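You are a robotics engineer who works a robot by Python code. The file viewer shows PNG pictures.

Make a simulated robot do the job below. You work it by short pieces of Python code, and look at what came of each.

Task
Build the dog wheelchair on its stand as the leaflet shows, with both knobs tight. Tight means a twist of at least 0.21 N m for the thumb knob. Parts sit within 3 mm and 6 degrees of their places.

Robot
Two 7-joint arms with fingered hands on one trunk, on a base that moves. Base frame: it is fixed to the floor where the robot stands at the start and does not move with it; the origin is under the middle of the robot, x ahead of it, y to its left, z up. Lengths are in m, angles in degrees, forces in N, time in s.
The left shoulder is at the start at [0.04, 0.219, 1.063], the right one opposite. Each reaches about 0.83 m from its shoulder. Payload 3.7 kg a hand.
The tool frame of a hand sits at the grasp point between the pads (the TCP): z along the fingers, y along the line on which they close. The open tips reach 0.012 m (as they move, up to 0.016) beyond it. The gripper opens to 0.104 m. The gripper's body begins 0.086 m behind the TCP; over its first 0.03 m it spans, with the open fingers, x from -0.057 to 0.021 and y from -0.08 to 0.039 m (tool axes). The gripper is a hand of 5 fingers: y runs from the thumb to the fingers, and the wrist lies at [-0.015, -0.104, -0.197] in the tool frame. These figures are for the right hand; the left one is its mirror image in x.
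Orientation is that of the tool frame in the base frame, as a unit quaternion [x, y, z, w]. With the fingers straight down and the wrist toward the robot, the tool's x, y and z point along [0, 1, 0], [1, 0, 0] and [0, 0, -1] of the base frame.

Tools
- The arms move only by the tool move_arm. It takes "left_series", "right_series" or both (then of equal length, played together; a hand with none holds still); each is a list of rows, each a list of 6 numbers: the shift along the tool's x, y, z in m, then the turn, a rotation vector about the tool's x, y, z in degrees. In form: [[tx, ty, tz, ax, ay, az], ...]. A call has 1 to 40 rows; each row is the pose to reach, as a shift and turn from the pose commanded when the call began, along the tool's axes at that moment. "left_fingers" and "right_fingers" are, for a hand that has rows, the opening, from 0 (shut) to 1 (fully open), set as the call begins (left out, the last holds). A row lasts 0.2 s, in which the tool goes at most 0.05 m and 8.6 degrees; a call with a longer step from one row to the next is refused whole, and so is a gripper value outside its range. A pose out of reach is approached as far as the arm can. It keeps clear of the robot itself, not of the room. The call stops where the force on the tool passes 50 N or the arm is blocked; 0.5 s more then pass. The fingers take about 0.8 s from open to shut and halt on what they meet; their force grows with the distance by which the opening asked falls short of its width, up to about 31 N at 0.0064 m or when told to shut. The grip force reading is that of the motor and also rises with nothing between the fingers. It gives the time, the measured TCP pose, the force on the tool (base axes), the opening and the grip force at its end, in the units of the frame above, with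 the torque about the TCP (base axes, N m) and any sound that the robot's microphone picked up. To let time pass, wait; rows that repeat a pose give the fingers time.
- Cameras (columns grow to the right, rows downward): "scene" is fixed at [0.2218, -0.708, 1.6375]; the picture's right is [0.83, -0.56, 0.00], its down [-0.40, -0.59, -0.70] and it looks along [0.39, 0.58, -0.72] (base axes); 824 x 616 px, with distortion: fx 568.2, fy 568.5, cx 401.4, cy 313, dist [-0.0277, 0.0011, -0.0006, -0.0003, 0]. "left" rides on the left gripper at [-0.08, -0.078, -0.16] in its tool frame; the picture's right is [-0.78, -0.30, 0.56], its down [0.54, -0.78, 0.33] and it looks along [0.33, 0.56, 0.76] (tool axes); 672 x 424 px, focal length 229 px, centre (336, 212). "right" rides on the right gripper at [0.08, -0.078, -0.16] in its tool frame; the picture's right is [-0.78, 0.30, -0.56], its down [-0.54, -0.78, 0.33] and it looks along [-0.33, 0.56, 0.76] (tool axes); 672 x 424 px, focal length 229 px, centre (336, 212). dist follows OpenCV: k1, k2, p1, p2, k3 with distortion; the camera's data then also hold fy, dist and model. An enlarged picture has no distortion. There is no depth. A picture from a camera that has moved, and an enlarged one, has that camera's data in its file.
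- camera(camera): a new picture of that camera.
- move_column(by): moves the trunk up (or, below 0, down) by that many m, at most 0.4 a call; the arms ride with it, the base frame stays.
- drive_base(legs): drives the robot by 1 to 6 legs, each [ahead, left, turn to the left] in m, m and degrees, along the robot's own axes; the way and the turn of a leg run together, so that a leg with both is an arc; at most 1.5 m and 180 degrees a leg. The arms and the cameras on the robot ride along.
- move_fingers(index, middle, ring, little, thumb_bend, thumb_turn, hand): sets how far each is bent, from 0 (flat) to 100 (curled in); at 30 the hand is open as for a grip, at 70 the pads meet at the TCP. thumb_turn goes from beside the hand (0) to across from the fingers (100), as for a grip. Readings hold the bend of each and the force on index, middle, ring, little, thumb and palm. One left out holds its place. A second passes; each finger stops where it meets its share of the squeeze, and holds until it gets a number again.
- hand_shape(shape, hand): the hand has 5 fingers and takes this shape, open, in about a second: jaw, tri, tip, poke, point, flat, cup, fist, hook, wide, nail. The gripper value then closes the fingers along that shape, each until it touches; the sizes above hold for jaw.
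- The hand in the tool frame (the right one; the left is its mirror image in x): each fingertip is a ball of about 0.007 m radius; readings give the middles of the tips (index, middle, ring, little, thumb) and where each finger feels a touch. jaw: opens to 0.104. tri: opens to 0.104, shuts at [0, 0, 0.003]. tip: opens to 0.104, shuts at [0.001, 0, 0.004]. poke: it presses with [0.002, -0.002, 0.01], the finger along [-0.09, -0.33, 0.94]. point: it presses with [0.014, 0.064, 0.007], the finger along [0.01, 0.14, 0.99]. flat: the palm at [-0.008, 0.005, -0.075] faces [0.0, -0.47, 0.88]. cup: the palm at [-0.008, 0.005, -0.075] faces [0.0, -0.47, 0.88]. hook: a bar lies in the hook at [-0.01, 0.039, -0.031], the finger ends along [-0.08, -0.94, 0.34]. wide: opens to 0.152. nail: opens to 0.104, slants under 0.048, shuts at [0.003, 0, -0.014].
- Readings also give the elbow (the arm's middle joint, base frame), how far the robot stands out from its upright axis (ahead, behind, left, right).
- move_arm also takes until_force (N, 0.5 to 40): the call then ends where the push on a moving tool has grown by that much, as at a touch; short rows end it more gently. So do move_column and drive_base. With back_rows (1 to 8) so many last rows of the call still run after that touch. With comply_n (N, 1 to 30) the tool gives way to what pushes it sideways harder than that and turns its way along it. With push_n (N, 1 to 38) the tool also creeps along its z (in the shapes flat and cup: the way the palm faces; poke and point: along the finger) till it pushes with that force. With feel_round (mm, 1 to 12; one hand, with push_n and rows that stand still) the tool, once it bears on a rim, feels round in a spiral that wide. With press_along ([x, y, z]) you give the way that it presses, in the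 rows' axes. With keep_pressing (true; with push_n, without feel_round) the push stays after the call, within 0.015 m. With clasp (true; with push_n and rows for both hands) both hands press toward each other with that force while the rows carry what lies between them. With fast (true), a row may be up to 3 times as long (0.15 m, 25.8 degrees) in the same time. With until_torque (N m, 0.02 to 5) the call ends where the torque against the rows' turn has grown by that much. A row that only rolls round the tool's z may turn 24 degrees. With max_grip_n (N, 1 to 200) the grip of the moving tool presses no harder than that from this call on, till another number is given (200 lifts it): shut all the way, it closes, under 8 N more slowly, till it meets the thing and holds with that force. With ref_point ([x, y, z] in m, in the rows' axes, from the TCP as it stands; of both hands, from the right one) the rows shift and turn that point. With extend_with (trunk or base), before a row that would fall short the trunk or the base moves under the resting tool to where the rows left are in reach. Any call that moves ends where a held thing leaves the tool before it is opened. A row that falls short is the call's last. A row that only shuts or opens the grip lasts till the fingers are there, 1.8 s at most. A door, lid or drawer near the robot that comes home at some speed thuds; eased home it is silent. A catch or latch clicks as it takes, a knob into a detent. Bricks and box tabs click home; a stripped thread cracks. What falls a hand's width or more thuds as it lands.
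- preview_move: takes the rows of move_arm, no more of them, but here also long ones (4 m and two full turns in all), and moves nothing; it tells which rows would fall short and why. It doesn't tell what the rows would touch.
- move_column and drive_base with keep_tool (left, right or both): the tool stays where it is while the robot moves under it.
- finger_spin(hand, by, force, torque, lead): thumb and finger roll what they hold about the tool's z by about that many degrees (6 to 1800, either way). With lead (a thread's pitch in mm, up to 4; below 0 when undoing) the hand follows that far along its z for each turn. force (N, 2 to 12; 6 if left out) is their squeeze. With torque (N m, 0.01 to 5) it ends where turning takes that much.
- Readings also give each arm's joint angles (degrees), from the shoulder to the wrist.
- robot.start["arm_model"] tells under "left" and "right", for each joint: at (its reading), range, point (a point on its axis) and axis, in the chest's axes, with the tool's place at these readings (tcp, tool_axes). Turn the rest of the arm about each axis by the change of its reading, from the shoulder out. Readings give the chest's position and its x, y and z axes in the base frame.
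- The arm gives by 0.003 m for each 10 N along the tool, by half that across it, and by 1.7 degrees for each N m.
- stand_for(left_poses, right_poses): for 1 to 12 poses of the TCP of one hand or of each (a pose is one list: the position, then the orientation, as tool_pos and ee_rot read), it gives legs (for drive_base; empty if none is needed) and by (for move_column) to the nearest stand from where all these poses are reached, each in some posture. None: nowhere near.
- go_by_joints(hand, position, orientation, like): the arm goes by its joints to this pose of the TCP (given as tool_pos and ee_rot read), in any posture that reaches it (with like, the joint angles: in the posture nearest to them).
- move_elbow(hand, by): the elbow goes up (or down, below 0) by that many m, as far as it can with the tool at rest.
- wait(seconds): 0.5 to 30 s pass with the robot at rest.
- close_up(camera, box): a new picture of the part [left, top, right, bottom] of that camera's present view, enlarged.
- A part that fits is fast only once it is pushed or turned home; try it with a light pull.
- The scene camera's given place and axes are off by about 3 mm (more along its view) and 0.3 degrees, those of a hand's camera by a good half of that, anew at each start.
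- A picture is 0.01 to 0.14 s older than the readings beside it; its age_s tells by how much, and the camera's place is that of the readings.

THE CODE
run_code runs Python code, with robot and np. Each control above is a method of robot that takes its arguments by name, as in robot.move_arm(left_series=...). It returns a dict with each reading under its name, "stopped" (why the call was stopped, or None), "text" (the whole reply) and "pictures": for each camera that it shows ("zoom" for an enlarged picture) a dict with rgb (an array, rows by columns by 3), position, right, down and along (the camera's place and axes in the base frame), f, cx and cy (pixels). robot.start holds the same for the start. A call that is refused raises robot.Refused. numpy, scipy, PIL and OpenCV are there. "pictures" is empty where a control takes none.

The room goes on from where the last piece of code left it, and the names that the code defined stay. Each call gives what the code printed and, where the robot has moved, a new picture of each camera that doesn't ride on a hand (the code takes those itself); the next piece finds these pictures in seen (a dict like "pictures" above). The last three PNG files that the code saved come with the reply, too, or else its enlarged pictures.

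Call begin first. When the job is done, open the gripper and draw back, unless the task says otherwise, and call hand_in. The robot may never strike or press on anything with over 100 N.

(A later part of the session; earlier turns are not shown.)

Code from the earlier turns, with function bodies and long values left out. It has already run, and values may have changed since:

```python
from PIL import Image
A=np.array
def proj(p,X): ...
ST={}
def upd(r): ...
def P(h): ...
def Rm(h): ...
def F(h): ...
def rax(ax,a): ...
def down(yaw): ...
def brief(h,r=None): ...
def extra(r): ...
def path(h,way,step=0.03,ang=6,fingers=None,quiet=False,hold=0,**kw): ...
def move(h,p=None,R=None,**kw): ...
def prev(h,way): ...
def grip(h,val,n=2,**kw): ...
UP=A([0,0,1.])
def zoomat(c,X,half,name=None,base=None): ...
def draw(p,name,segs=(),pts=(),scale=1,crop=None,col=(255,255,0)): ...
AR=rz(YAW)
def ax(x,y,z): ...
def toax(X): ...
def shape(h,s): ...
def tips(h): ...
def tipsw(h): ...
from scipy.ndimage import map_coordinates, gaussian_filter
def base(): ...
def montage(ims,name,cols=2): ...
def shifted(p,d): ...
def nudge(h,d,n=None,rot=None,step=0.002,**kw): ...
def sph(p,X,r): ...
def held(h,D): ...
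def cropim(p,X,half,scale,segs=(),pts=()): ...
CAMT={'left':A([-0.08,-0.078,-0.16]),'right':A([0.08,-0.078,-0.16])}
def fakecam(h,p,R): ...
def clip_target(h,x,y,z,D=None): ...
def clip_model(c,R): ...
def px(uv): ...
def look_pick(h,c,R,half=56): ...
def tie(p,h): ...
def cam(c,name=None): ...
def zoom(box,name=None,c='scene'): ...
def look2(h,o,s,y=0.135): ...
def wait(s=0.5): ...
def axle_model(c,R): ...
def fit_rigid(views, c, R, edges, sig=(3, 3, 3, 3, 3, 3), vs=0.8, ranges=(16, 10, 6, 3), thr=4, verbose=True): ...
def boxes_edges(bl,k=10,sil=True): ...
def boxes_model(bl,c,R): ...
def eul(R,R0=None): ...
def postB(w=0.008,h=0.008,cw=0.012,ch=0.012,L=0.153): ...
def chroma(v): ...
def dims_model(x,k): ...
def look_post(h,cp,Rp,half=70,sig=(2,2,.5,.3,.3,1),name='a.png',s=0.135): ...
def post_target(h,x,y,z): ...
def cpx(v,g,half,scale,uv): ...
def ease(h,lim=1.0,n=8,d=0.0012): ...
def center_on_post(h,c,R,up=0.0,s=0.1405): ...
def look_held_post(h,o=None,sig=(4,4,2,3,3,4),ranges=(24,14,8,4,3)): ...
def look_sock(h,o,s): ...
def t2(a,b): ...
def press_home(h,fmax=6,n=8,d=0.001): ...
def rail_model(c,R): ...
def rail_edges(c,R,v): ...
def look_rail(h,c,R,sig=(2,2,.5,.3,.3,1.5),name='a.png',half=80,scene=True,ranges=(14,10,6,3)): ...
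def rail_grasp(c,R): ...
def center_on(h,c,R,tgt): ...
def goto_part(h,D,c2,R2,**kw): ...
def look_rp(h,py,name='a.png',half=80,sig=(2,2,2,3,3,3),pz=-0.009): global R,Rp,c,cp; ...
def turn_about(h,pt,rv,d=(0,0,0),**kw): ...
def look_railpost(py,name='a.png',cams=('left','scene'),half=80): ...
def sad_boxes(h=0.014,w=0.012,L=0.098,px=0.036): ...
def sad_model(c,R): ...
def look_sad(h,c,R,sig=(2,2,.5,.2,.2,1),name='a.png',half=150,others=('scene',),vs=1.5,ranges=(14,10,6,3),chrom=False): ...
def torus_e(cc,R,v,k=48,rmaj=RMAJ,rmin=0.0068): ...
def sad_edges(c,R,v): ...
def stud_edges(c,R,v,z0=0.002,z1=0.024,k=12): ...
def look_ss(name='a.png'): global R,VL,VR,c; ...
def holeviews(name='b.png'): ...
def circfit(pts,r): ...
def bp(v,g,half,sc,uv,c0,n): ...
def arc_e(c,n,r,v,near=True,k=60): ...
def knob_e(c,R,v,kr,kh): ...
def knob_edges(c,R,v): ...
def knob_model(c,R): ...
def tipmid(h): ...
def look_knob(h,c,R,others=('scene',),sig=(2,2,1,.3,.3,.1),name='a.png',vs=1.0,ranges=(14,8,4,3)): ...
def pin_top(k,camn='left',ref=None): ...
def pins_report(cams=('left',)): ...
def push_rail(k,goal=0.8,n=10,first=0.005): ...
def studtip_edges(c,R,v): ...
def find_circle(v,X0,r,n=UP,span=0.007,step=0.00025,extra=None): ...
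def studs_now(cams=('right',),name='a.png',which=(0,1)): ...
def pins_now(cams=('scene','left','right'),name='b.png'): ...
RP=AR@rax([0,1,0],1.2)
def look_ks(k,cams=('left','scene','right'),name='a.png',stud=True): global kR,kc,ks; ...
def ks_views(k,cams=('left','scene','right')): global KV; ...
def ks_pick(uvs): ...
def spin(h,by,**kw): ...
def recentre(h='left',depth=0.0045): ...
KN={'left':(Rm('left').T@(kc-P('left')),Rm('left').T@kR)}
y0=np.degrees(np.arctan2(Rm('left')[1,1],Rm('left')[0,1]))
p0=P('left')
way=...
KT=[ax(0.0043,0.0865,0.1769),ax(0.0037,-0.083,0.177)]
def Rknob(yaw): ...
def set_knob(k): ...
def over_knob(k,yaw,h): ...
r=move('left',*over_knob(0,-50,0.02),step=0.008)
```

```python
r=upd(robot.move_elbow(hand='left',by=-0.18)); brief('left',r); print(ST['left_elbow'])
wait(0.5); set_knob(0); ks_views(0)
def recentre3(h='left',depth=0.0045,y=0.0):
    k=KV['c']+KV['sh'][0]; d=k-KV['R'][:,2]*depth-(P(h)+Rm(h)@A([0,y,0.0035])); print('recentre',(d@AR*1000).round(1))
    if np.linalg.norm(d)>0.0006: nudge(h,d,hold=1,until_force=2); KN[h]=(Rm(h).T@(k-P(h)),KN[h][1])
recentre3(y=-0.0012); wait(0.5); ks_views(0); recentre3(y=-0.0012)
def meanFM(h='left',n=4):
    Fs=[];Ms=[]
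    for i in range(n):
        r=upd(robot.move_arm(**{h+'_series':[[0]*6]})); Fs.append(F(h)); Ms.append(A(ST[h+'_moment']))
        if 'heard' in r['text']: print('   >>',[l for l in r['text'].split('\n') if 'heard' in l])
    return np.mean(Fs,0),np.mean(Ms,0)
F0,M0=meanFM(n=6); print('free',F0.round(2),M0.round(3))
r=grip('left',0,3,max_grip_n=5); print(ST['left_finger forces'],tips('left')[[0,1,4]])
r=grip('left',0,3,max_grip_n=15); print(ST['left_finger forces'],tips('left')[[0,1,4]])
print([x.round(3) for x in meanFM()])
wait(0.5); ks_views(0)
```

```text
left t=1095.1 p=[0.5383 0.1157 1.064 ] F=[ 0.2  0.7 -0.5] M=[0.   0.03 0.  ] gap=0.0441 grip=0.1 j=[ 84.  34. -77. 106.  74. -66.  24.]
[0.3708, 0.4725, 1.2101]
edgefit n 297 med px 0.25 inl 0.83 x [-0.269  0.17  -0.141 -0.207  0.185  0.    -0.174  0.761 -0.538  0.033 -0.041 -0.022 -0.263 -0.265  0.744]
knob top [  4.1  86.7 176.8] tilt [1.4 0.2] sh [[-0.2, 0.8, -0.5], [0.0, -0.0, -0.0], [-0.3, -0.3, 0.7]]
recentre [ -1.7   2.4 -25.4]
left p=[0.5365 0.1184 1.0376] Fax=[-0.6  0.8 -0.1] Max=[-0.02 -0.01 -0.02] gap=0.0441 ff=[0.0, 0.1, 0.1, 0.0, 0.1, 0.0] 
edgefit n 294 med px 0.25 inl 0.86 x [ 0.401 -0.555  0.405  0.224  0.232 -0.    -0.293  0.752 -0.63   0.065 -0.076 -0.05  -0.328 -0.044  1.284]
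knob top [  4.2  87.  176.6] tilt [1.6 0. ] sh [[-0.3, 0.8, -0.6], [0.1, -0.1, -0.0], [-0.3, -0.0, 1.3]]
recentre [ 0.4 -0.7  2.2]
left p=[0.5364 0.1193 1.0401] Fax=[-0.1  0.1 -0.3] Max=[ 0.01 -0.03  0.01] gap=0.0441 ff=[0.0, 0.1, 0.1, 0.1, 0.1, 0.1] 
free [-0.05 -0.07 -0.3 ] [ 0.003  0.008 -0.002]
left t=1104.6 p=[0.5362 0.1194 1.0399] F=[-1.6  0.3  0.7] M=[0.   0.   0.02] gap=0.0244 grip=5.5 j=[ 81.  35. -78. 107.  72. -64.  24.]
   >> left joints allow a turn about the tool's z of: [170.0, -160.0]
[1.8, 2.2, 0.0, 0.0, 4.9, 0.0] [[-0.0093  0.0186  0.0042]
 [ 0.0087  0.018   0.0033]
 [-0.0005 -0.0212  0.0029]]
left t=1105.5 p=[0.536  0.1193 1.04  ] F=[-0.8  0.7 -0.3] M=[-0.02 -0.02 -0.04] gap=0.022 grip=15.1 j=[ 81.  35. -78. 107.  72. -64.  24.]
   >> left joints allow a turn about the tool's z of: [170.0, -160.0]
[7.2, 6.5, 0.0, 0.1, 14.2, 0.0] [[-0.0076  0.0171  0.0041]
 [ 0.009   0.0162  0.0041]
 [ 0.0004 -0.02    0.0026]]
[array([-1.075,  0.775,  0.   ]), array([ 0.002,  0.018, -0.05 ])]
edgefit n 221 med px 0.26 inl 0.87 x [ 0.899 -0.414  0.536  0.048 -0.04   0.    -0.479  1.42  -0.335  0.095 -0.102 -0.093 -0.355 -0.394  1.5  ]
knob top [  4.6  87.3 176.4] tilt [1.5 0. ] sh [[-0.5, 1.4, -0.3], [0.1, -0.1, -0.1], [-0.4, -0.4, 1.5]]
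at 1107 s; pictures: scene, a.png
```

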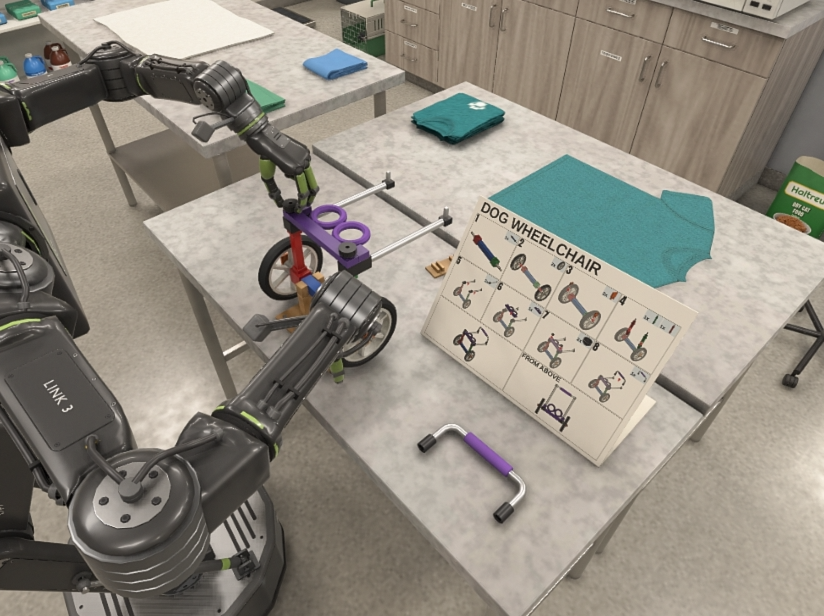

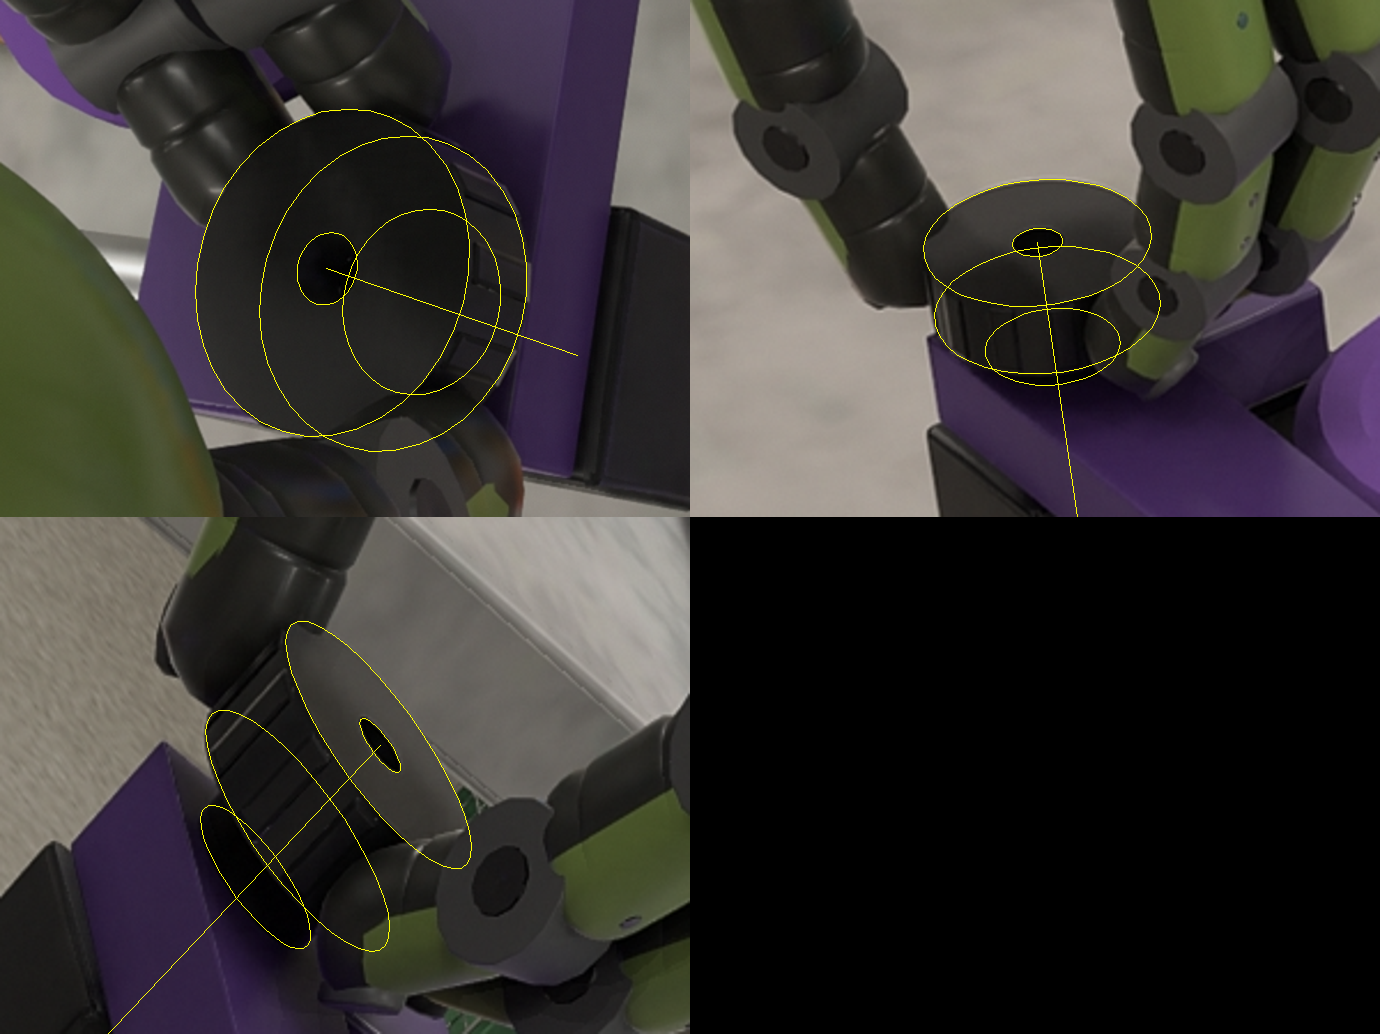

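```python
def rim_profile(cn,k,save=None):
    v=zoomat(cn,KT[k],69 if cn=='scene' else 56)
    c2,R2,_=fit_rigid([v],KT[k],RP,knob_edges,sig=(2,2,.3,.1,.1,.1),ranges=(10,6,3),thr=3,verbose=False)
    w=v['position']-c2; a0=np.degrees(np.arctan2(w[1],w[0])); ang=np.round(a0)+np.arange(-80,80.1,0.5)
    zs=np.linspace(-0.0015,-0.009,16); t=np.radians(ang)
    Q=c2+0.0153*np.c_[np.cos(t),np.sin(t),0*t][None]+zs[:,None,None]*R2[:,2]
    uv=proj(v,Q.reshape(-1,3))-0.5; I=map_coordinates(v['rgb'].astype(float).mean(2),[uv[:,1],uv[:,0]],order=1).reshape(len(zs),-1)
    return ang,I
STRIPS=[]
def add_strip(k,cn='right'):
    ang,I=rim_profile(cn,k); STRIPS.append(np.clip(I*4,0,255)); return ang
def show_strips(name='c.png'):
    im=np.vstack([np.vstack([s,np.full((1,s.shape[1]),255)]) for s in STRIPS[-24:]]).astype(np.uint8); Image.fromarray(im).resize((im.shape[1]*4,im.shape[0]*2),Image.BICUBIC).save(name)
def null_force(Fm,gain=0.0004,lim=0.5):
    f=Fm.copy(); f[2]*=0.5
    return np.clip(f*gain,-0.0008,0.0008) if np.linalg.norm(f)>lim else np.zeros(3)
def tstep(deg,Fm,h='left'):
    d=null_force(Fm); R_=Rm(h); n=max(1,int(abs(deg)//2))
    rows=[[float(x) for x in np.r_[R_.T@d*i/n,0,0,deg*i/n]] for i in range(1,n+1)]
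    r=upd(robot.move_arm(**{h+'_series':rows},ref_point=[0,-0.0012,0]))
    snd=[l for l in r['text'].split('\n') if 'heard' in l]
    Fm,Mm=meanFM(h,3); yaw=np.degrees(np.arctan2(Rm(h)[1,1],Rm(h)[0,1]))
    print(f"yaw {yaw:.1f} Mz {Mm[2]:.3f} F {Fm.round(1)} ff {ST[h+'_finger forces']} tipsx {(tips(h)[[0,1,4],0]*1000).round(1)}",snd,r['stopped'] or '')
    return Fm,Mm
Fm,Mm=meanFM()
Fm,Mm=tstep(0,Fm); Fm,Mm=tstep(0,Fm)
r=grip('left',0,3,max_grip_n=26)
Fm,Mm=tstep(0,meanFM()[0])
add_strip(0)
for i in range(6):
    Fm,Mm=tstep(4,Fm); add_strip(0)
    if Mm[2]>0.2: break
show_strips()
```

```text
yaw -49.8 Mz -0.053 F [-0.9  0.2  0.2] ff [7.5, 6.6, 0.0, 0.1, 14.5, 0.0] tipsx [-7.6  9.  -2. ] [] 
yaw -49.8 Mz -0.050 F [-1.2  0.6 -0.1] ff [7.4, 6.7, 0.1, 0.0, 14.8, 0.1] tipsx [-7.6  9.  -0.4] [] 
left t=1111.9 p=[0.5357 0.118  1.0407] F=[-2.2 -0.2  0.6] M=[ 0.01  0.02 -0.12] gap=0.019 grip=26.2 j=[ 81.  35. -78. 107.  72. -64.  24.]
   >> left joints allow a turn about the tool's z of: [170.0, -160.0]
yaw -49.9 Mz -0.120 F [-1.2 -0.2  0.2] ff [13.4, 12.5, 0.1, 0.0, 24.5, 0.1] tipsx [-8.3 11.2 -0.8] [] 
yaw -53.6 Mz 0.027 F [-1.3 -2.5 -0.3] ff [13.1, 14.0, 0.1, 0.1, 24.7, 0.0] tipsx [-8.3 11.2 -3.2] [] 
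yaw -57.4 Mz 0.160 F [-1.1 -1.7 -0.1] ff [11.6, 17.9, 0.0, 0.0, 28.0, 0.0] tipsx [-7.5 10.9  0.2] [] 
yaw -61.4 Mz 0.203 F [-2.   0.5  0.5] ff [10.9, 16.8, 0.0, 0.0, 28.4, 0.1] tipsx [-7.5 10.9  0.3] []
at 1119 s; pictures: scene, c.png
```

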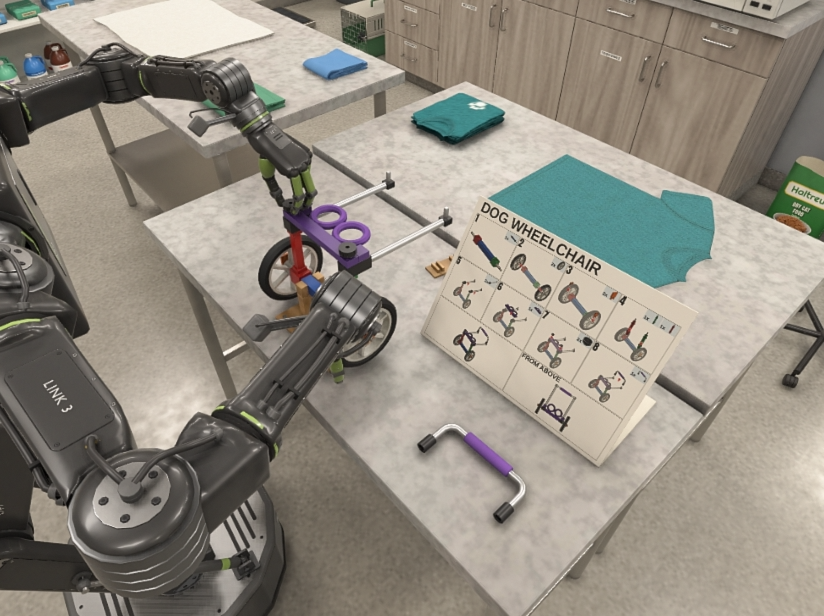

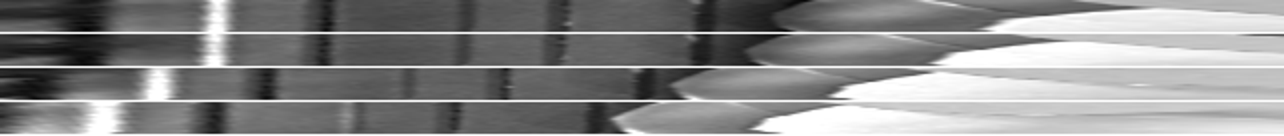

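```python
for i in range(10):
    Fm,Mm=tstep(3,Fm); add_strip(0)
    if Mm[2]>0.27: break
print([x.round(3) for x in meanFM(n=6)])
show_strips()
ks_views(0)
```

```text
yaw -64.3 Mz 0.200 F [ 0.3 -0.4  0.3] ff [10.3, 17.6, 0.0, 0.1, 26.6, 0.0] tipsx [-9.  10.9  0.3] [] 
yaw -67.3 Mz 0.213 F [-1.1  1.  -0.2] ff [10.0, 16.1, 0.0, 0.0, 26.5, 0.0] tipsx [-9.  10.9  0.3] [] 
yaw -70.3 Mz 0.210 F [ 0.6  0.4 -0.2] ff [10.4, 16.0, 0.1, 0.1, 25.5, 0.0] tipsx [-9.   9.8  0. ] [] 
yaw -73.6 Mz 0.230 F [ 0.3 -0.4  1. ] ff [11.3, 20.2, 0.0, 0.0, 27.3, 0.0] tipsx [-9.   8.4  0. ] [] 
yaw -76.3 Mz 0.240 F [-0.1  1.1 -0.2] ff [10.5, 19.1, 0.0, 0.0, 27.9, 0.0] tipsx [-8.7  6.5  0. ] [] 
yaw -79.6 Mz 0.233 F [ 0.2 -1.6  0.1] ff [11.2, 19.9, 0.1, 0.1, 26.6, 0.0] tipsx [-8.7  6.5  0. ] [] 
yaw -82.3 Mz 0.220 F [-0.1  2.   0.4] ff [9.0, 18.6, 0.0, 0.1, 27.5, 0.1] tipsx [-8.7  8.4 -0.7] [] 
yaw -85.3 Mz 0.257 F [ 0.3 -0.3  0.2] ff [9.7, 19.0, 0.1, 0.0, 26.5, 0.0] tipsx [-8.2  8.5 -2.1] [] 
yaw -88.0 Mz 0.263 F [-0.1  0.6  0.1] ff [8.9, 19.9, 0.0, 0.1, 28.1, 0.1] tipsx [-9.3  8.5 -2.1] [] 
yaw -91.3 Mz 0.270 F [0.1 1.1 0.2] ff [6.9, 18.9, 0.0, 0.1, 27.6, 0.2] tipsx [-8.3 10.  -0.3] [] 
[array([-0.55 ,  1.733,  0.483]), array([-0.018,  0.017,  0.243])]
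edgefit n 99 med px 0.87 inl 0.55 x [-0.094  0.039  1.146 -1.25   0.953 -0.    -0.358  0.525  1.559  0.217 -0.051  0.013 -2.077  0.052 -1.421]
knob top [  1.7  88.8 178.1] tilt [2.6 0.9] sh [[-0.4, 0.5, 1.6], [0.2, -0.1, 0.0], [-2.1, 0.1, -1.4]]
at 1137 s; pictures: scene, c.png, a.png
```

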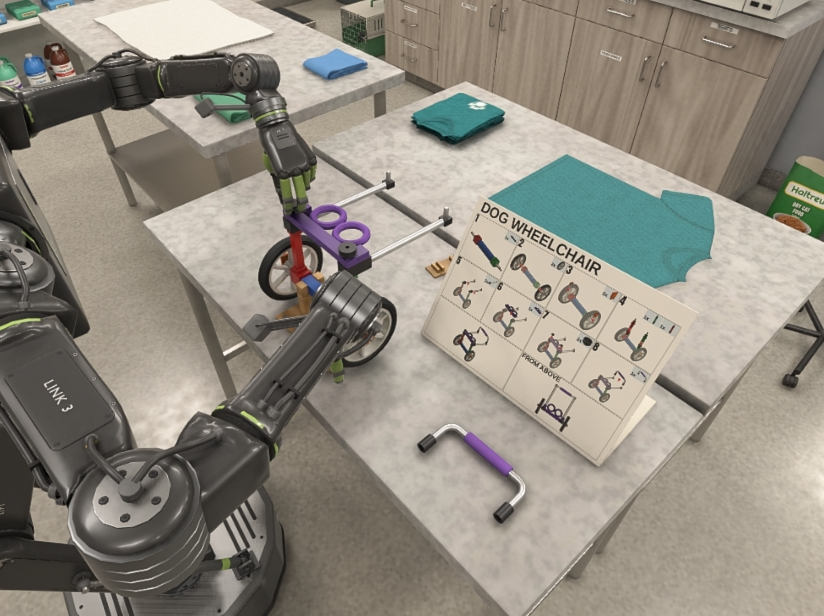

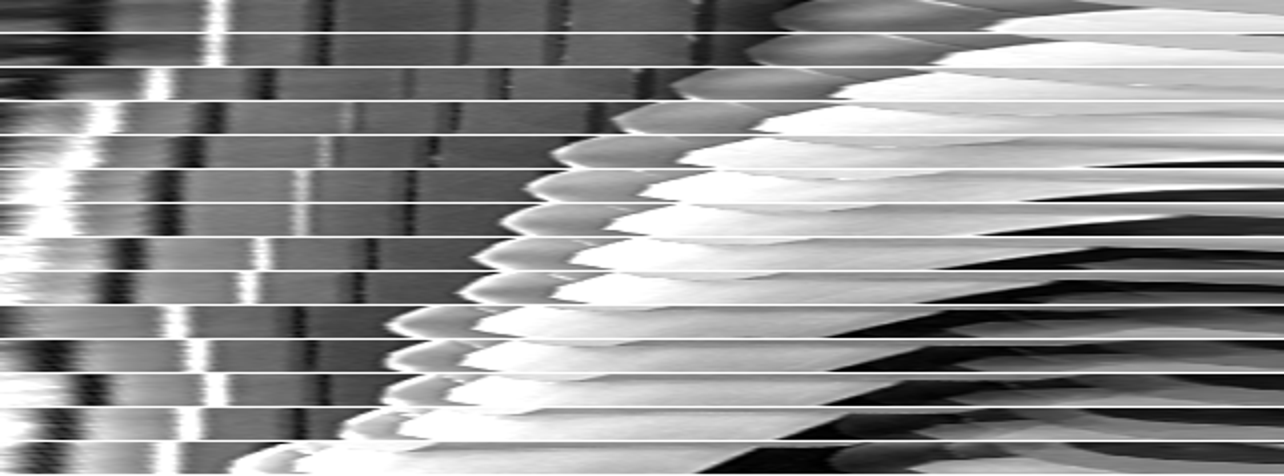

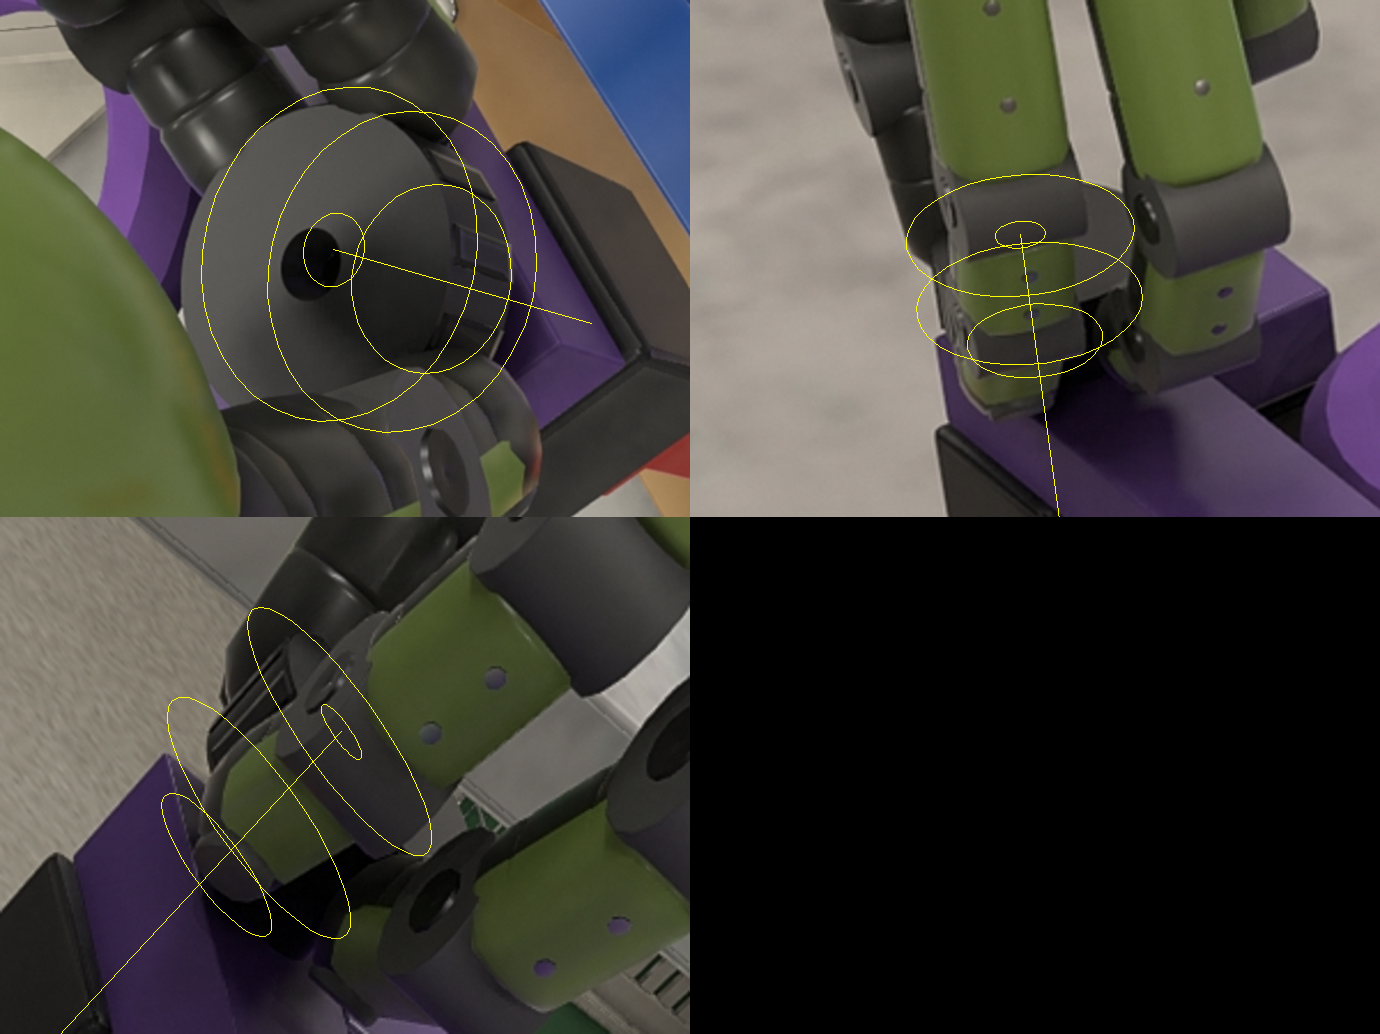

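```python
def unload_release():
    Fm,Mm=meanFM(n=2)
    for i in range(4):
        if Mm[2]<0.06: break
        Fm,Mm=tstep(-2.5,Fm)
    grip('left',0,2,max_grip_n=6); grip('left',0.3,2); grip('left',0.42,2)
def regrip(k,yaw):
    r=nudge('left',RP[:,2]*0.004,hold=0)
    r=move('left',*over_knob(k,yaw,-0.002),step=0.004,ang=5)
    wait(0.5); set_knob(k); ks_views(k); recentre3(y=-0.0005); wait(0.5); set_knob(k); ks_views(k); recentre3(y=-0.0005)
    print('free',[x.round(3) for x in meanFM(n=4)])
    grip('left',0,3,max_grip_n=5); grip('left',0,2,max_grip_n=15)
    Fm,Mm=tstep(0,meanFM(n=2)[0]); grip('left',0,2,max_grip_n=27)
    return tstep(0,meanFM(n=2)[0])
unload_release()
Fm,Mm=regrip(0,-25)
STRIPS.clear(); add_strip(0)
for i in range(9):
    Fm,Mm=tstep(3,Fm); add_strip(0)
    if Mm[2]>0.295: break
show_strips()
```

```text
yaw -88.7 Mz 0.227 F [-1.6 -0.5 -0.1] ff [7.1, 19.2, 0.1, 0.0, 26.0, 0.0] tipsx [-8.3 10.   1. ] [] 
yaw -86.3 Mz 0.187 F [-0.9 -0.5  0.1] ff [6.4, 18.9, 0.0, 0.0, 25.0, 0.1] tipsx [-8.3 10.   2.2] [] 
yaw -84.6 Mz -0.077 F [-6.   1.7 -0. ] ff [4.6, 18.4, 0.1, 0.0, 22.0, 0.0] tipsx [-6.6  8.   1.8] [] 
left t=1144.6 p=[0.5297 0.1171 1.0409] F=[-5.4  0.3  0.2] M=[-0.04  0.04 -0.08] gap=0.0195 grip=7.6 j=[ 78.  32. -74.  94.  98. -68. -26.]
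   >> left joints allow a turn about the tool's z of: [140.0, -210.0]
left t=1147.7 p=[0.5285 0.1177 1.0461] F=[-0.3  0.6 -0.3] M=[ 0.    0.01 -0.01] gap=0.0297 grip=0.1 j=[ 79.  32. -73.  95.  97. -68. -25.]
   >> left joints allow a turn about the tool's z of: [140.0, -210.0]
left t=1149.3 p=[0.5278 0.1171 1.0421] F=[-0.1  0.4  0.1] M=[ 0.01 -0.01  0.01] gap=0.0411 grip=0.1 j=[ 79.  32. -73.  95.  97. -67. -25.]
   >> left joints allow a turn about the tool's z of: [140.0, -190.0]
left p=[0.5308 0.1189 1.0443] Fax=[-0.9  0.2  0.2] Max=[ 0.01 -0.01  0.01] gap=0.0411 ff=[0.0, 0.1, 0.0, 0.0, 0.0, 0.1] 
left t=1152.9 p=[0.5393 0.1162 1.0428] F=[-0.7 -0.8  0.3] M=[ 0.02 -0.03 -0.03] gap=0.0413 grip=0.1 j=[ 82.  31. -80. 112.  57. -77.  56.]
   >> left joints allow a turn about the tool's z of: [190.0, -140.0]
   err mm [ 1.4 -1.1 -0.1] deg 0.18
edgefit n 270 med px 0.27 inl 0.83 x [-0.199 -0.028 -0.199 -0.098  0.262 -0.     0.639  0.591 -0.298 -0.014 -0.008  0.034 -0.537 -0.512 -0.129]
knob top [  4.1  86.5 176.7] tilt [1.5 0.1] sh [[0.6, 0.6, -0.3], [-0.0, -0.0, 0.0], [-0.5, -0.5, -0.1]]
recentre [-1.4  2.2 -2.9]
left p=[0.5367 0.1183 1.0403] Fax=[ 0.4 -0.1  0.8] Max=[-0.01  0.01  0.02] gap=0.0413 ff=[0.0, 0.0, 0.0, 0.1, 0.0, 0.0] 
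edgefit n 265 med px 0.26 inl 0.81 x [-0.343 -0.283 -0.032 -0.109  0.2   -0.     0.063  0.317 -0.255  0.027 -0.005  0.048 -0.454 -0.334 -0.282]
knob top [  3.9  86.3 176.9] tilt [1.4 0.1] sh [[0.1, 0.3, -0.3], [0.0, -0.0, 0.0], [-0.5, -0.3, -0.3]]
recentre [-0.1  0.1  0.4]
free [array([ 0.6  , -0.275, -0.025]), array([ 0.   , -0.002, -0.002])]
left t=1157.7 p=[0.5365 0.1181 1.0404] F=[ 0.3 -1.   0.6] M=[-0.01  0.01 -0.06] gap=0.0215 grip=3.6 j=[ 82.  31. -80. 112.  56. -77.  56.]
   >> left joints allow a turn about the tool's z of: [190.0, -150.0]
left t=1158.5 p=[0.5365 0.1181 1.0402] F=[-0.1 -1.  -0.3] M=[-0.02  0.   -0.08] gap=0.0207 grip=13.6 j=[ 82.  31. -80. 112.  56. -76.  56.]
   >> left joints allow a turn about the tool's z of: [190.0, -150.0]
yaw -25.2 Mz -0.030 F [-1.  -0.5  0.3] ff [8.4, 6.7, 0.0, 0.0, 14.4, 0.1] tipsx [-8.7  8.4  0.7] [] 
left t=1161.4 p=[0.5363 0.1181 1.0401] F=[-0.5 -0.2  0. ] M=[ 0.01 -0.01 -0.07] gap=0.0184 grip=27.2 j=[ 82.  31. -80. 112.  56. -76.  56.]
   >> left joints allow a turn about the tool's z of: [200.0, -150.0]
yaw -25.3 Mz -0.057 F [-1.  -0.3  0.1] ff [14.3, 12.7, 0.0, 0.1, 25.9, 0.0] tipsx [-8.7  8.9  1.3] [] 
yaw -28.2 Mz -0.037 F [-1.1  1.2  0.2] ff [13.6, 12.4, 0.1, 0.0, 26.1, 0.1] tipsx [-8.7  8.5  0.2] [] 
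yaw -31.2 Mz 0.007 F [0.2 0.3 0.1] ff [14.1, 13.3, 0.0, 0.0, 25.3, 0.0] tipsx [-8.7  9.4 -1. ] [] 
yaw -33.8 Mz 0.120 F [ 0.1  1.6 -0.3] ff [13.4, 13.9, 0.1, 0.0, 25.3, 0.1] tipsx [-8.7  8.6 -0.8] [] 
yaw -36.9 Mz 0.237 F [-0.2  0.1  0.1] ff [13.6, 14.4, 0.0, 0.0, 25.4, 0.0] tipsx [-8.7  8.4 -1.1] [] 
yaw -39.3 Mz 0.277 F [-0.3 -0.3 -0.2] ff [14.4, 15.1, 0.0, 0.1, 25.9, 0.0] tipsx [-8.7  9.3 -0.7] [] 
yaw -42.5 Mz 0.283 F [ 0.1 -0.9  0.3] ff [14.4, 15.1, 0.1, 0.0, 25.9, 0.0] tipsx [-8.7  9.3  1.1] [] 
yaw -45.4 Mz 0.287 F [-0.2  0.8  0.2] ff [13.0, 15.9, 0.1, 0.0, 26.3, 0.0] tipsx [-8.7  9.3  1.9] ['heard: pop'] 
yaw -48.4 Mz 0.297 F [0.3 0.3 0.1] ff [13.4, 15.1, 0.1, 0.0, 25.6, 0.1] tipsx [-8.7  9.3  1.5] []
at 1176 s; pictures: scene, a.png, c.png
```

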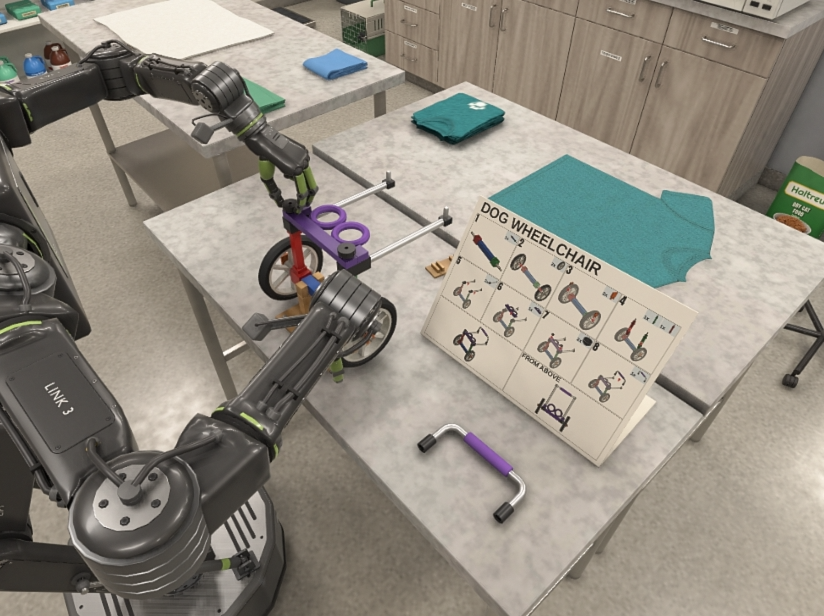

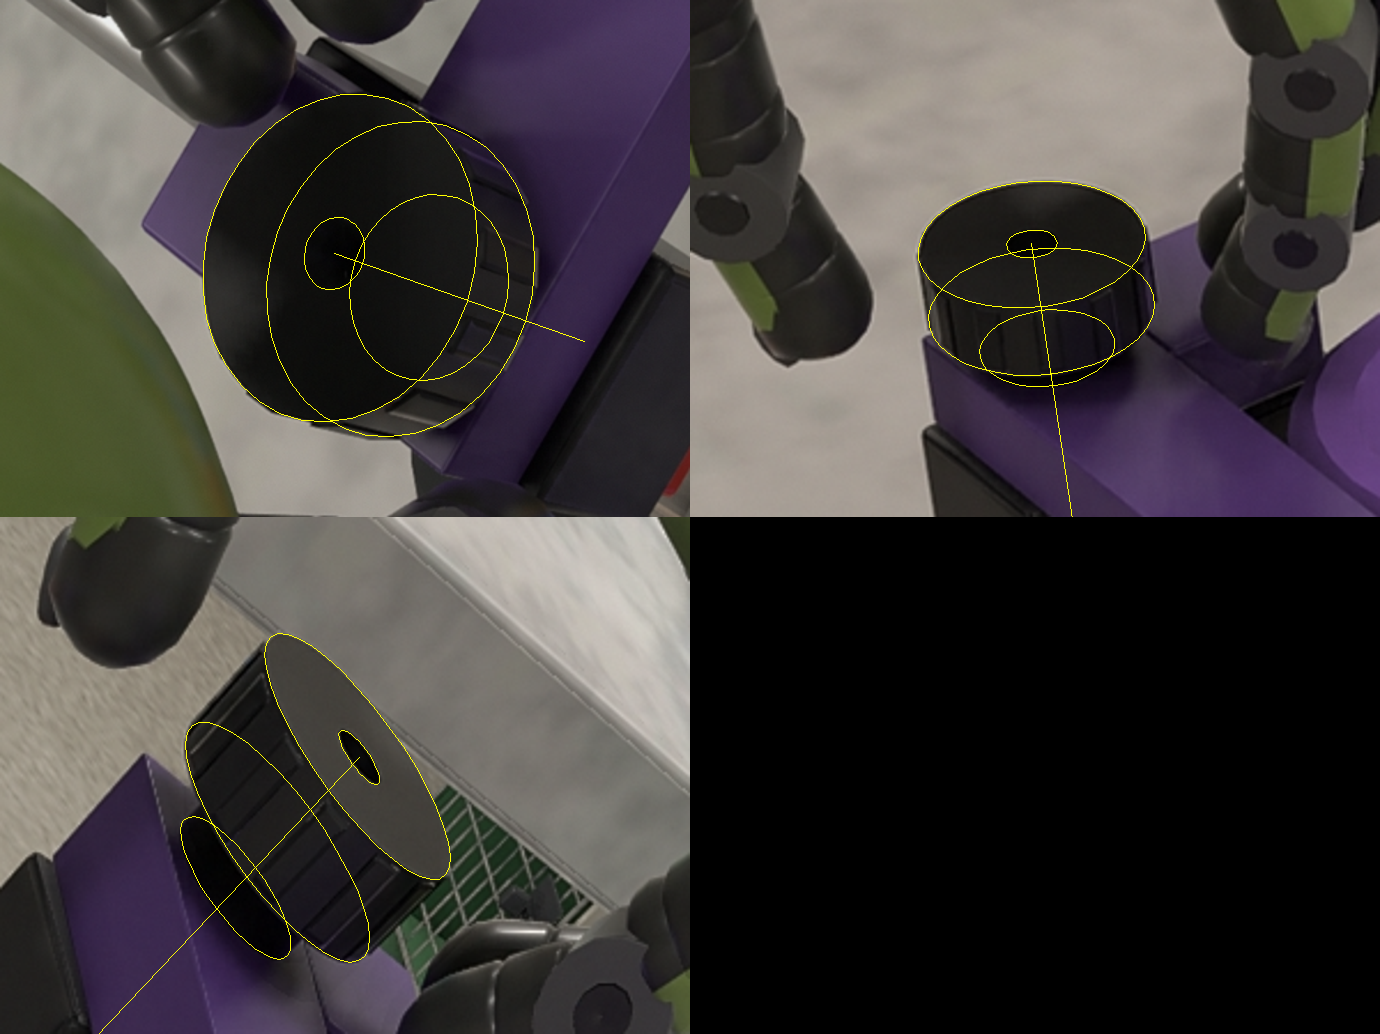

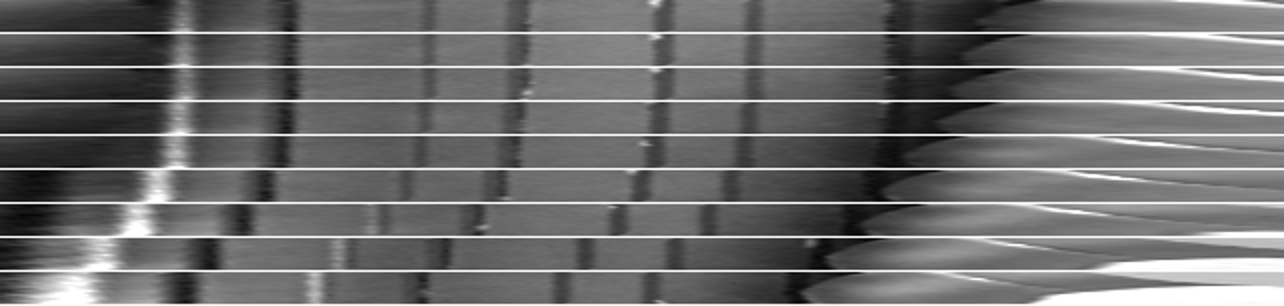

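```python
grip('left',0,2,max_grip_n=12); grip('left',0,2,max_grip_n=4); grip('left',0.3,2); grip('left',0.42,2)
r=nudge('left',RP[:,2]*0.03,step=0.005,until_force=2)
wait(0.5)
set_knob(0); ks_views(0)
for k in(0,1):
    V=[zoomat(cn,KT[k],69 if cn=='scene' else 56) for cn in('left','scene','right')]
    c2,R2,sh=fit_rigid(V,KT[k],RP,knob_edges,sig=(3,3,3,2,2,.1),ranges=(14,8,4,3),vs=1.0,thr=3); print(k,(toax(c2)*1000).round(1),np.degrees(R2[:,2]@AR)[:2].round(1))
pins_now(cams=('scene','right'))
v1=zoomat('left',ax(0,0.087,0.02),56); v2=zoomat('left',ax(0,-0.083,0.02),56); v3=zoomat('right',ax(0,0.087,0.02),56); v4=zoomat('right',ax(0,-0.083,0.02),56)
montage([draw(v,None) for v in(v1,v2,v3,v4)],'c.png')
```

```text
left t=1177.1 p=[0.5356 0.1162 1.0398] F=[1.1 0.6 0.3] M=[-0.02 -0.03  0.23] gap=0.0183 grip=12.6 j=[ 82.  35. -79. 108.  71. -64.  26.]
   >> left joints allow a turn about the tool's z of: [170.0, -160.0]
left t=1178.0 p=[0.5359 0.1158 1.0395] F=[ 0.3  1.2 -0.5] M=[ 0.01 -0.02  0.07] gap=0.0206 grip=4.7 j=[ 82.  35. -79. 108.  71. -64.  26.]
   >> left joints allow a turn about the tool's z of: [170.0, -160.0]
left t=1180.2 p=[0.5356 0.1164 1.0392] F=[-0.3  0.9 -0.5] M=[-0.01 -0.02  0.  ] gap=0.0294 grip=0.1 j=[ 82.  35. -79. 108.  71. -64.  26.]
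   >> left joints allow a turn about the tool's z of: [170.0, -160.0]
left t=1181.2 p=[0.5359 0.1194 1.0394] F=[ 0.  -0.6 -0.3] M=[0.01 0.01 0.  ] gap=0.0417 grip=0.0 j=[ 82.  35. -79. 108.  71. -64.  26.]
   >> left joints allow a turn about the tool's z of: [170.0, -160.0]
left p=[0.5353 0.118  1.0699] Fax=[-0.1 -0.2  0.1] Max=[-0.01  0.03 -0.03] gap=0.0417 ff=[0.1, 0.1, 0.1, 0.0, 0.1, 0.1] 
edgefit n 298 med px 0.26 inl 0.85 x [-2.05  -0.086 -0.512 -0.162 -0.446  0.    -0.189  1.294 -0.271  0.102 -0.023 -0.005 -1.455 -1.063  0.196]
knob top [  2.3  86.7 176.4] tilt [0.8 0.2] sh [[-0.2, 1.3, -0.3], [0.1, -0.0, -0.0], [-1.5, -1.1, 0.2]]
edgefit n 295 med px 0.25 inl 0.82 x [-2.101 -0.231 -0.434 -0.186 -0.448  0.    -0.24   1.418 -0.203  0.133 -0.038 -0.001 -1.475 -1.025  0.161]
0 [  2.2  86.5 176.5] [0.8 0.2]
edgefit n 304 med px 0.24 inl 0.85 x [-2.801 -0.074 -0.143  0.047 -0.475  0.    -0.489  1.087  0.104  0.059 -0.147 -0.009 -0.48   0.54  -0.016]
1 [  0.9 -82.7 176.9] [0.7 0. ]
red pin [233.5  84.2 149.3] [0. 0.]
green pin [231.4 -84.5 150.8] [0. 0.]
at 1183 s; pictures: scene, a.png, b.png, c.png
```

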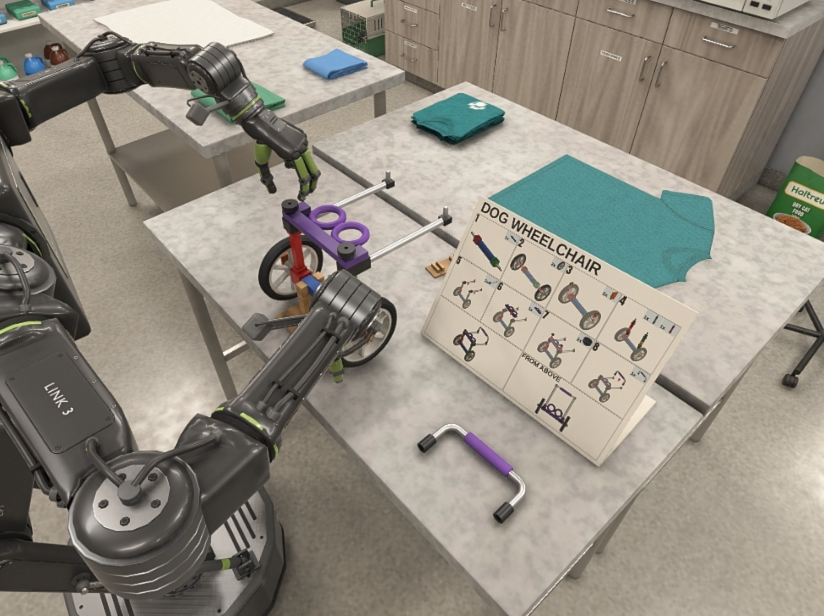

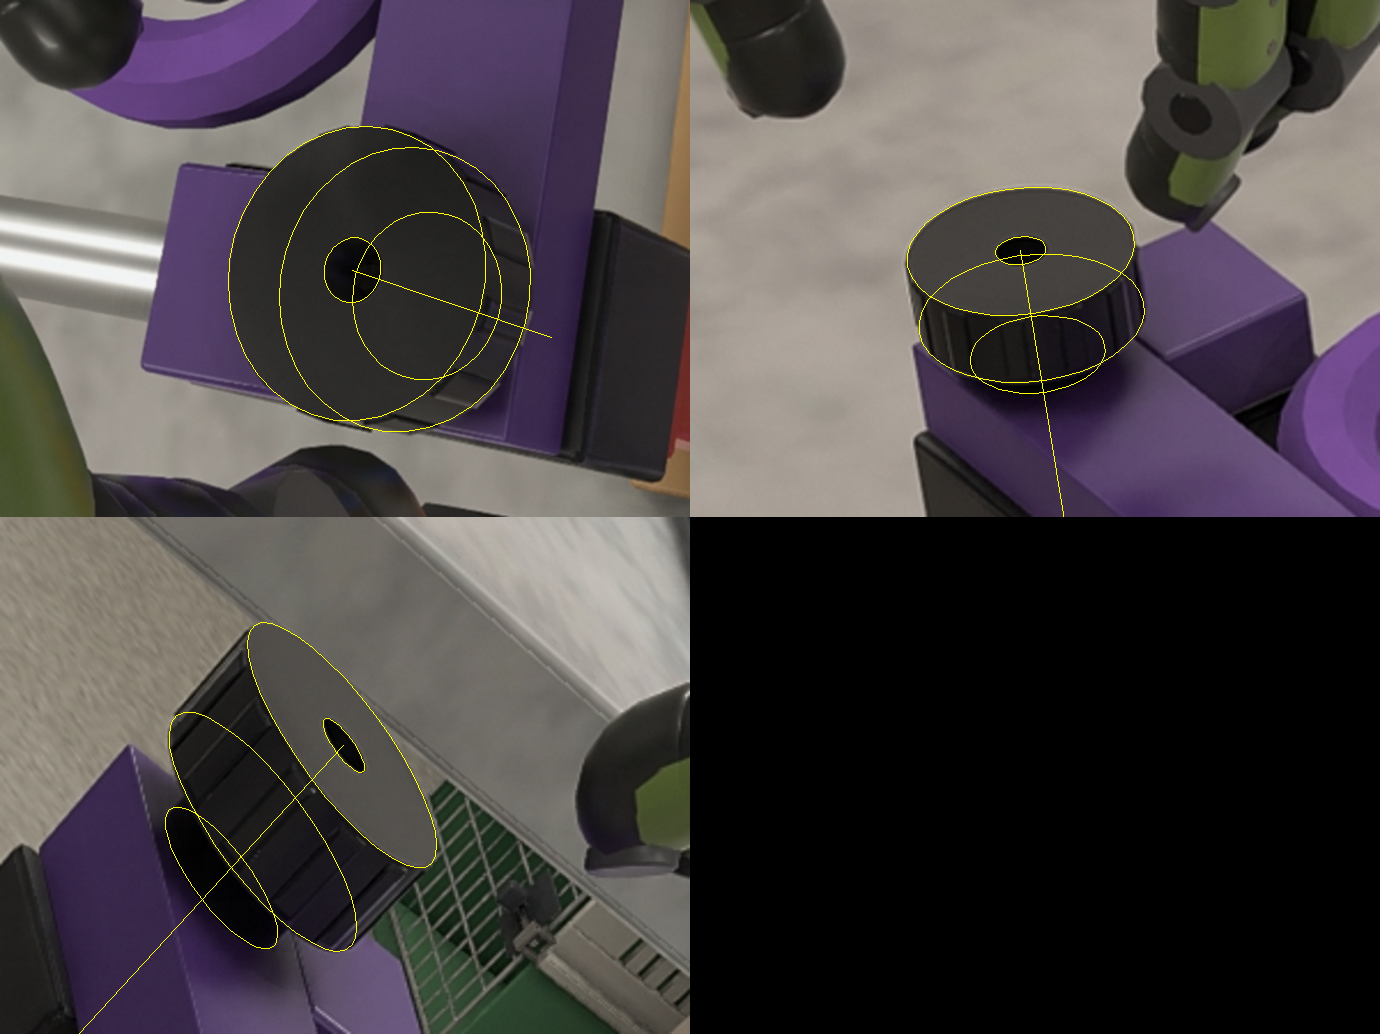

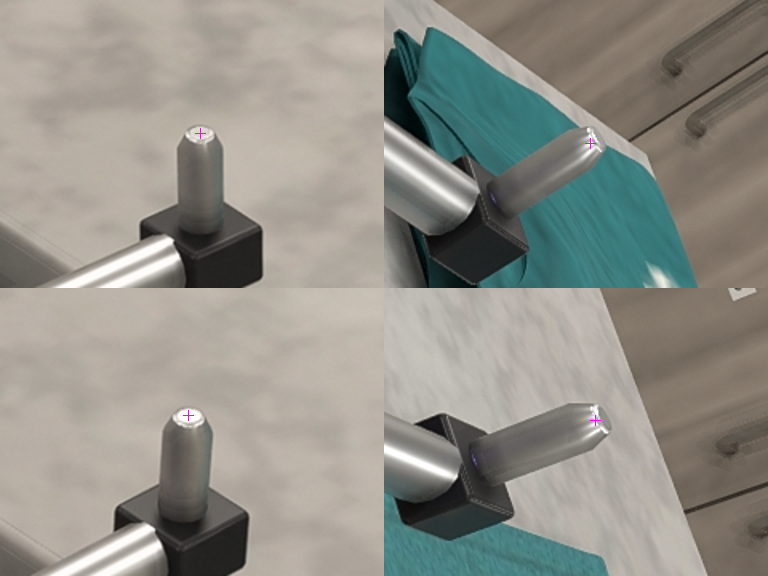

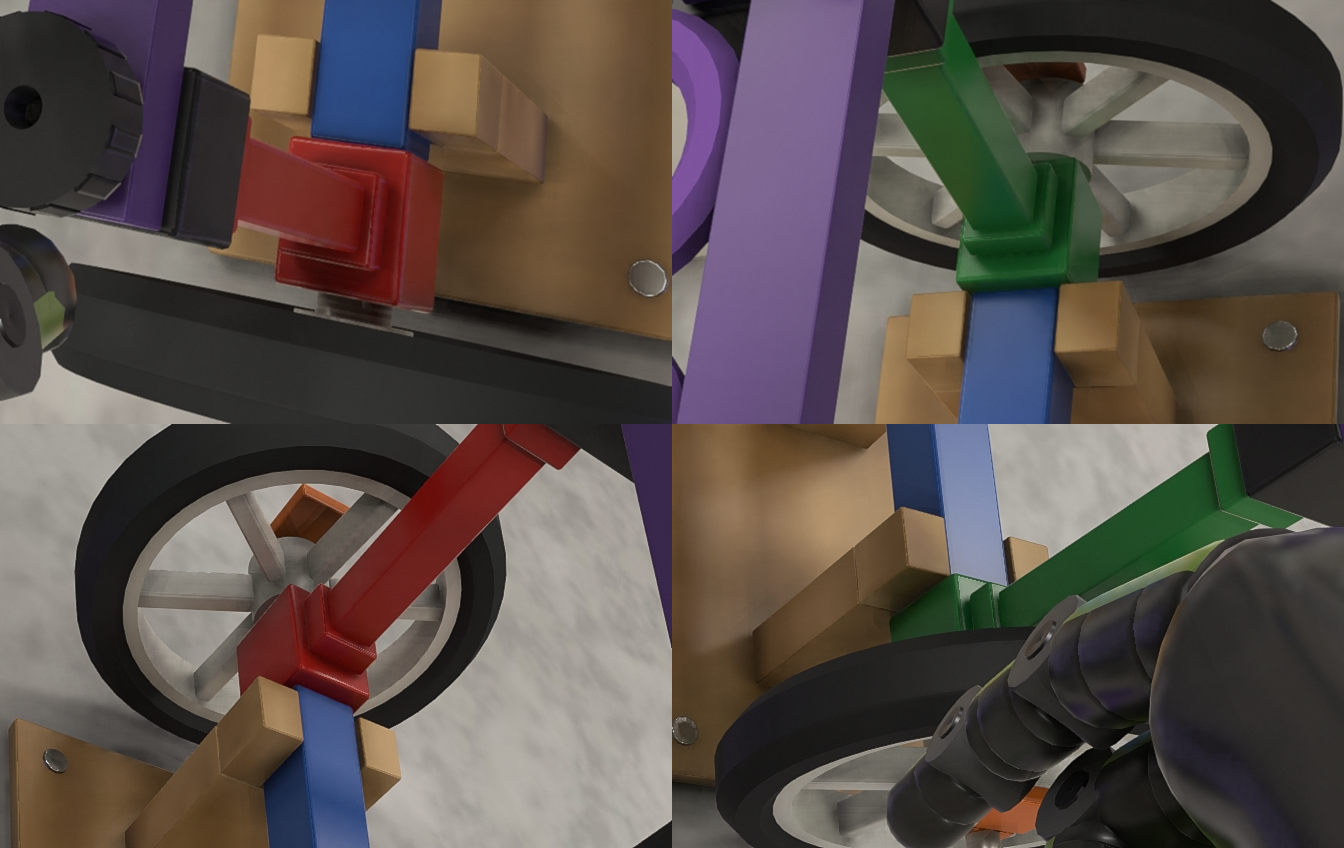

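```python
KT=[ax(0.0023,0.0866,0.1766),ax(0.0012,-0.0828,0.1769)]
RP=AR@rax([0,1,0],0.8)
r=path('right',[(A([0.47,-0.26,1.0]),down(72)),(A([0.49,-0.26,0.975]),down(75))],step=0.02)
p1,R1=over_knob(1,-35,0.035)
prev('left',[(P('left')+UP*0.01,None),(p1,R1),over_knob(1,-35,-0.004),over_knob(1,-100,-0.004)])
r=path('left',[(P('left')+UP*0.01,None),(p1,R1),over_knob(1,-35,0.018)],step=0.015)
wait(0.5); set_knob(1); ks_views(1)
print(ST['left_elbow'],toax(P('left')+Rm('left')@CAMT['left']))
```

```text
right t=1185.7 p=[ 0.493  -0.262   0.9729] F=[ 0.7 -0.1  0.4] M=[-0.02  0.    0.  ] gap=0.0625 grip=0.0 j=[ 60.  76. -65.  93. 116. -68. -66.]
   >> right joints allow a turn about the tool's z of: [200.0, -130.0]
every row is in reach
left fingertips at the last pose, as now bent (base frame): [[0.54, -0.079, 1.037], [0.558, -0.082, 1.037], [0.581, -0.05, 1.095], [0.592, -0.051, 1.102], [0.559, -0.023, 1.037]]
left t=1189.2 p=[ 0.5546 -0.0519  1.0626] F=[-0.2 -0.2 -0.3] M=[ 0.   -0.01 -0.03] gap=0.0417 grip=0.0 j=[ 88.   3. -82.  86.  60. -72.  50.]
   >> left joints allow a turn about the tool's z of: [90.0, -80.0]
edgefit n 292 med px 0.26 inl 0.83 x [-0.414 -0.505  0.506 -0.143 -0.067 -0.    -0.079  0.55   0.18  -0.022 -0.067 -0.078  0.218  0.073  0.818]
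knob top [  0.7 -83.3 177.4] tilt [0.8 0.2] sh [[-0.1, 0.5, 0.2], [-0.0, -0.1, -0.1], [0.2, 0.1, 0.8]]
[0.4177, 0.3077, 1.225] [-0.1077 -0.0909  0.3606]
at 1190 s; pictures: scene, a.png
```

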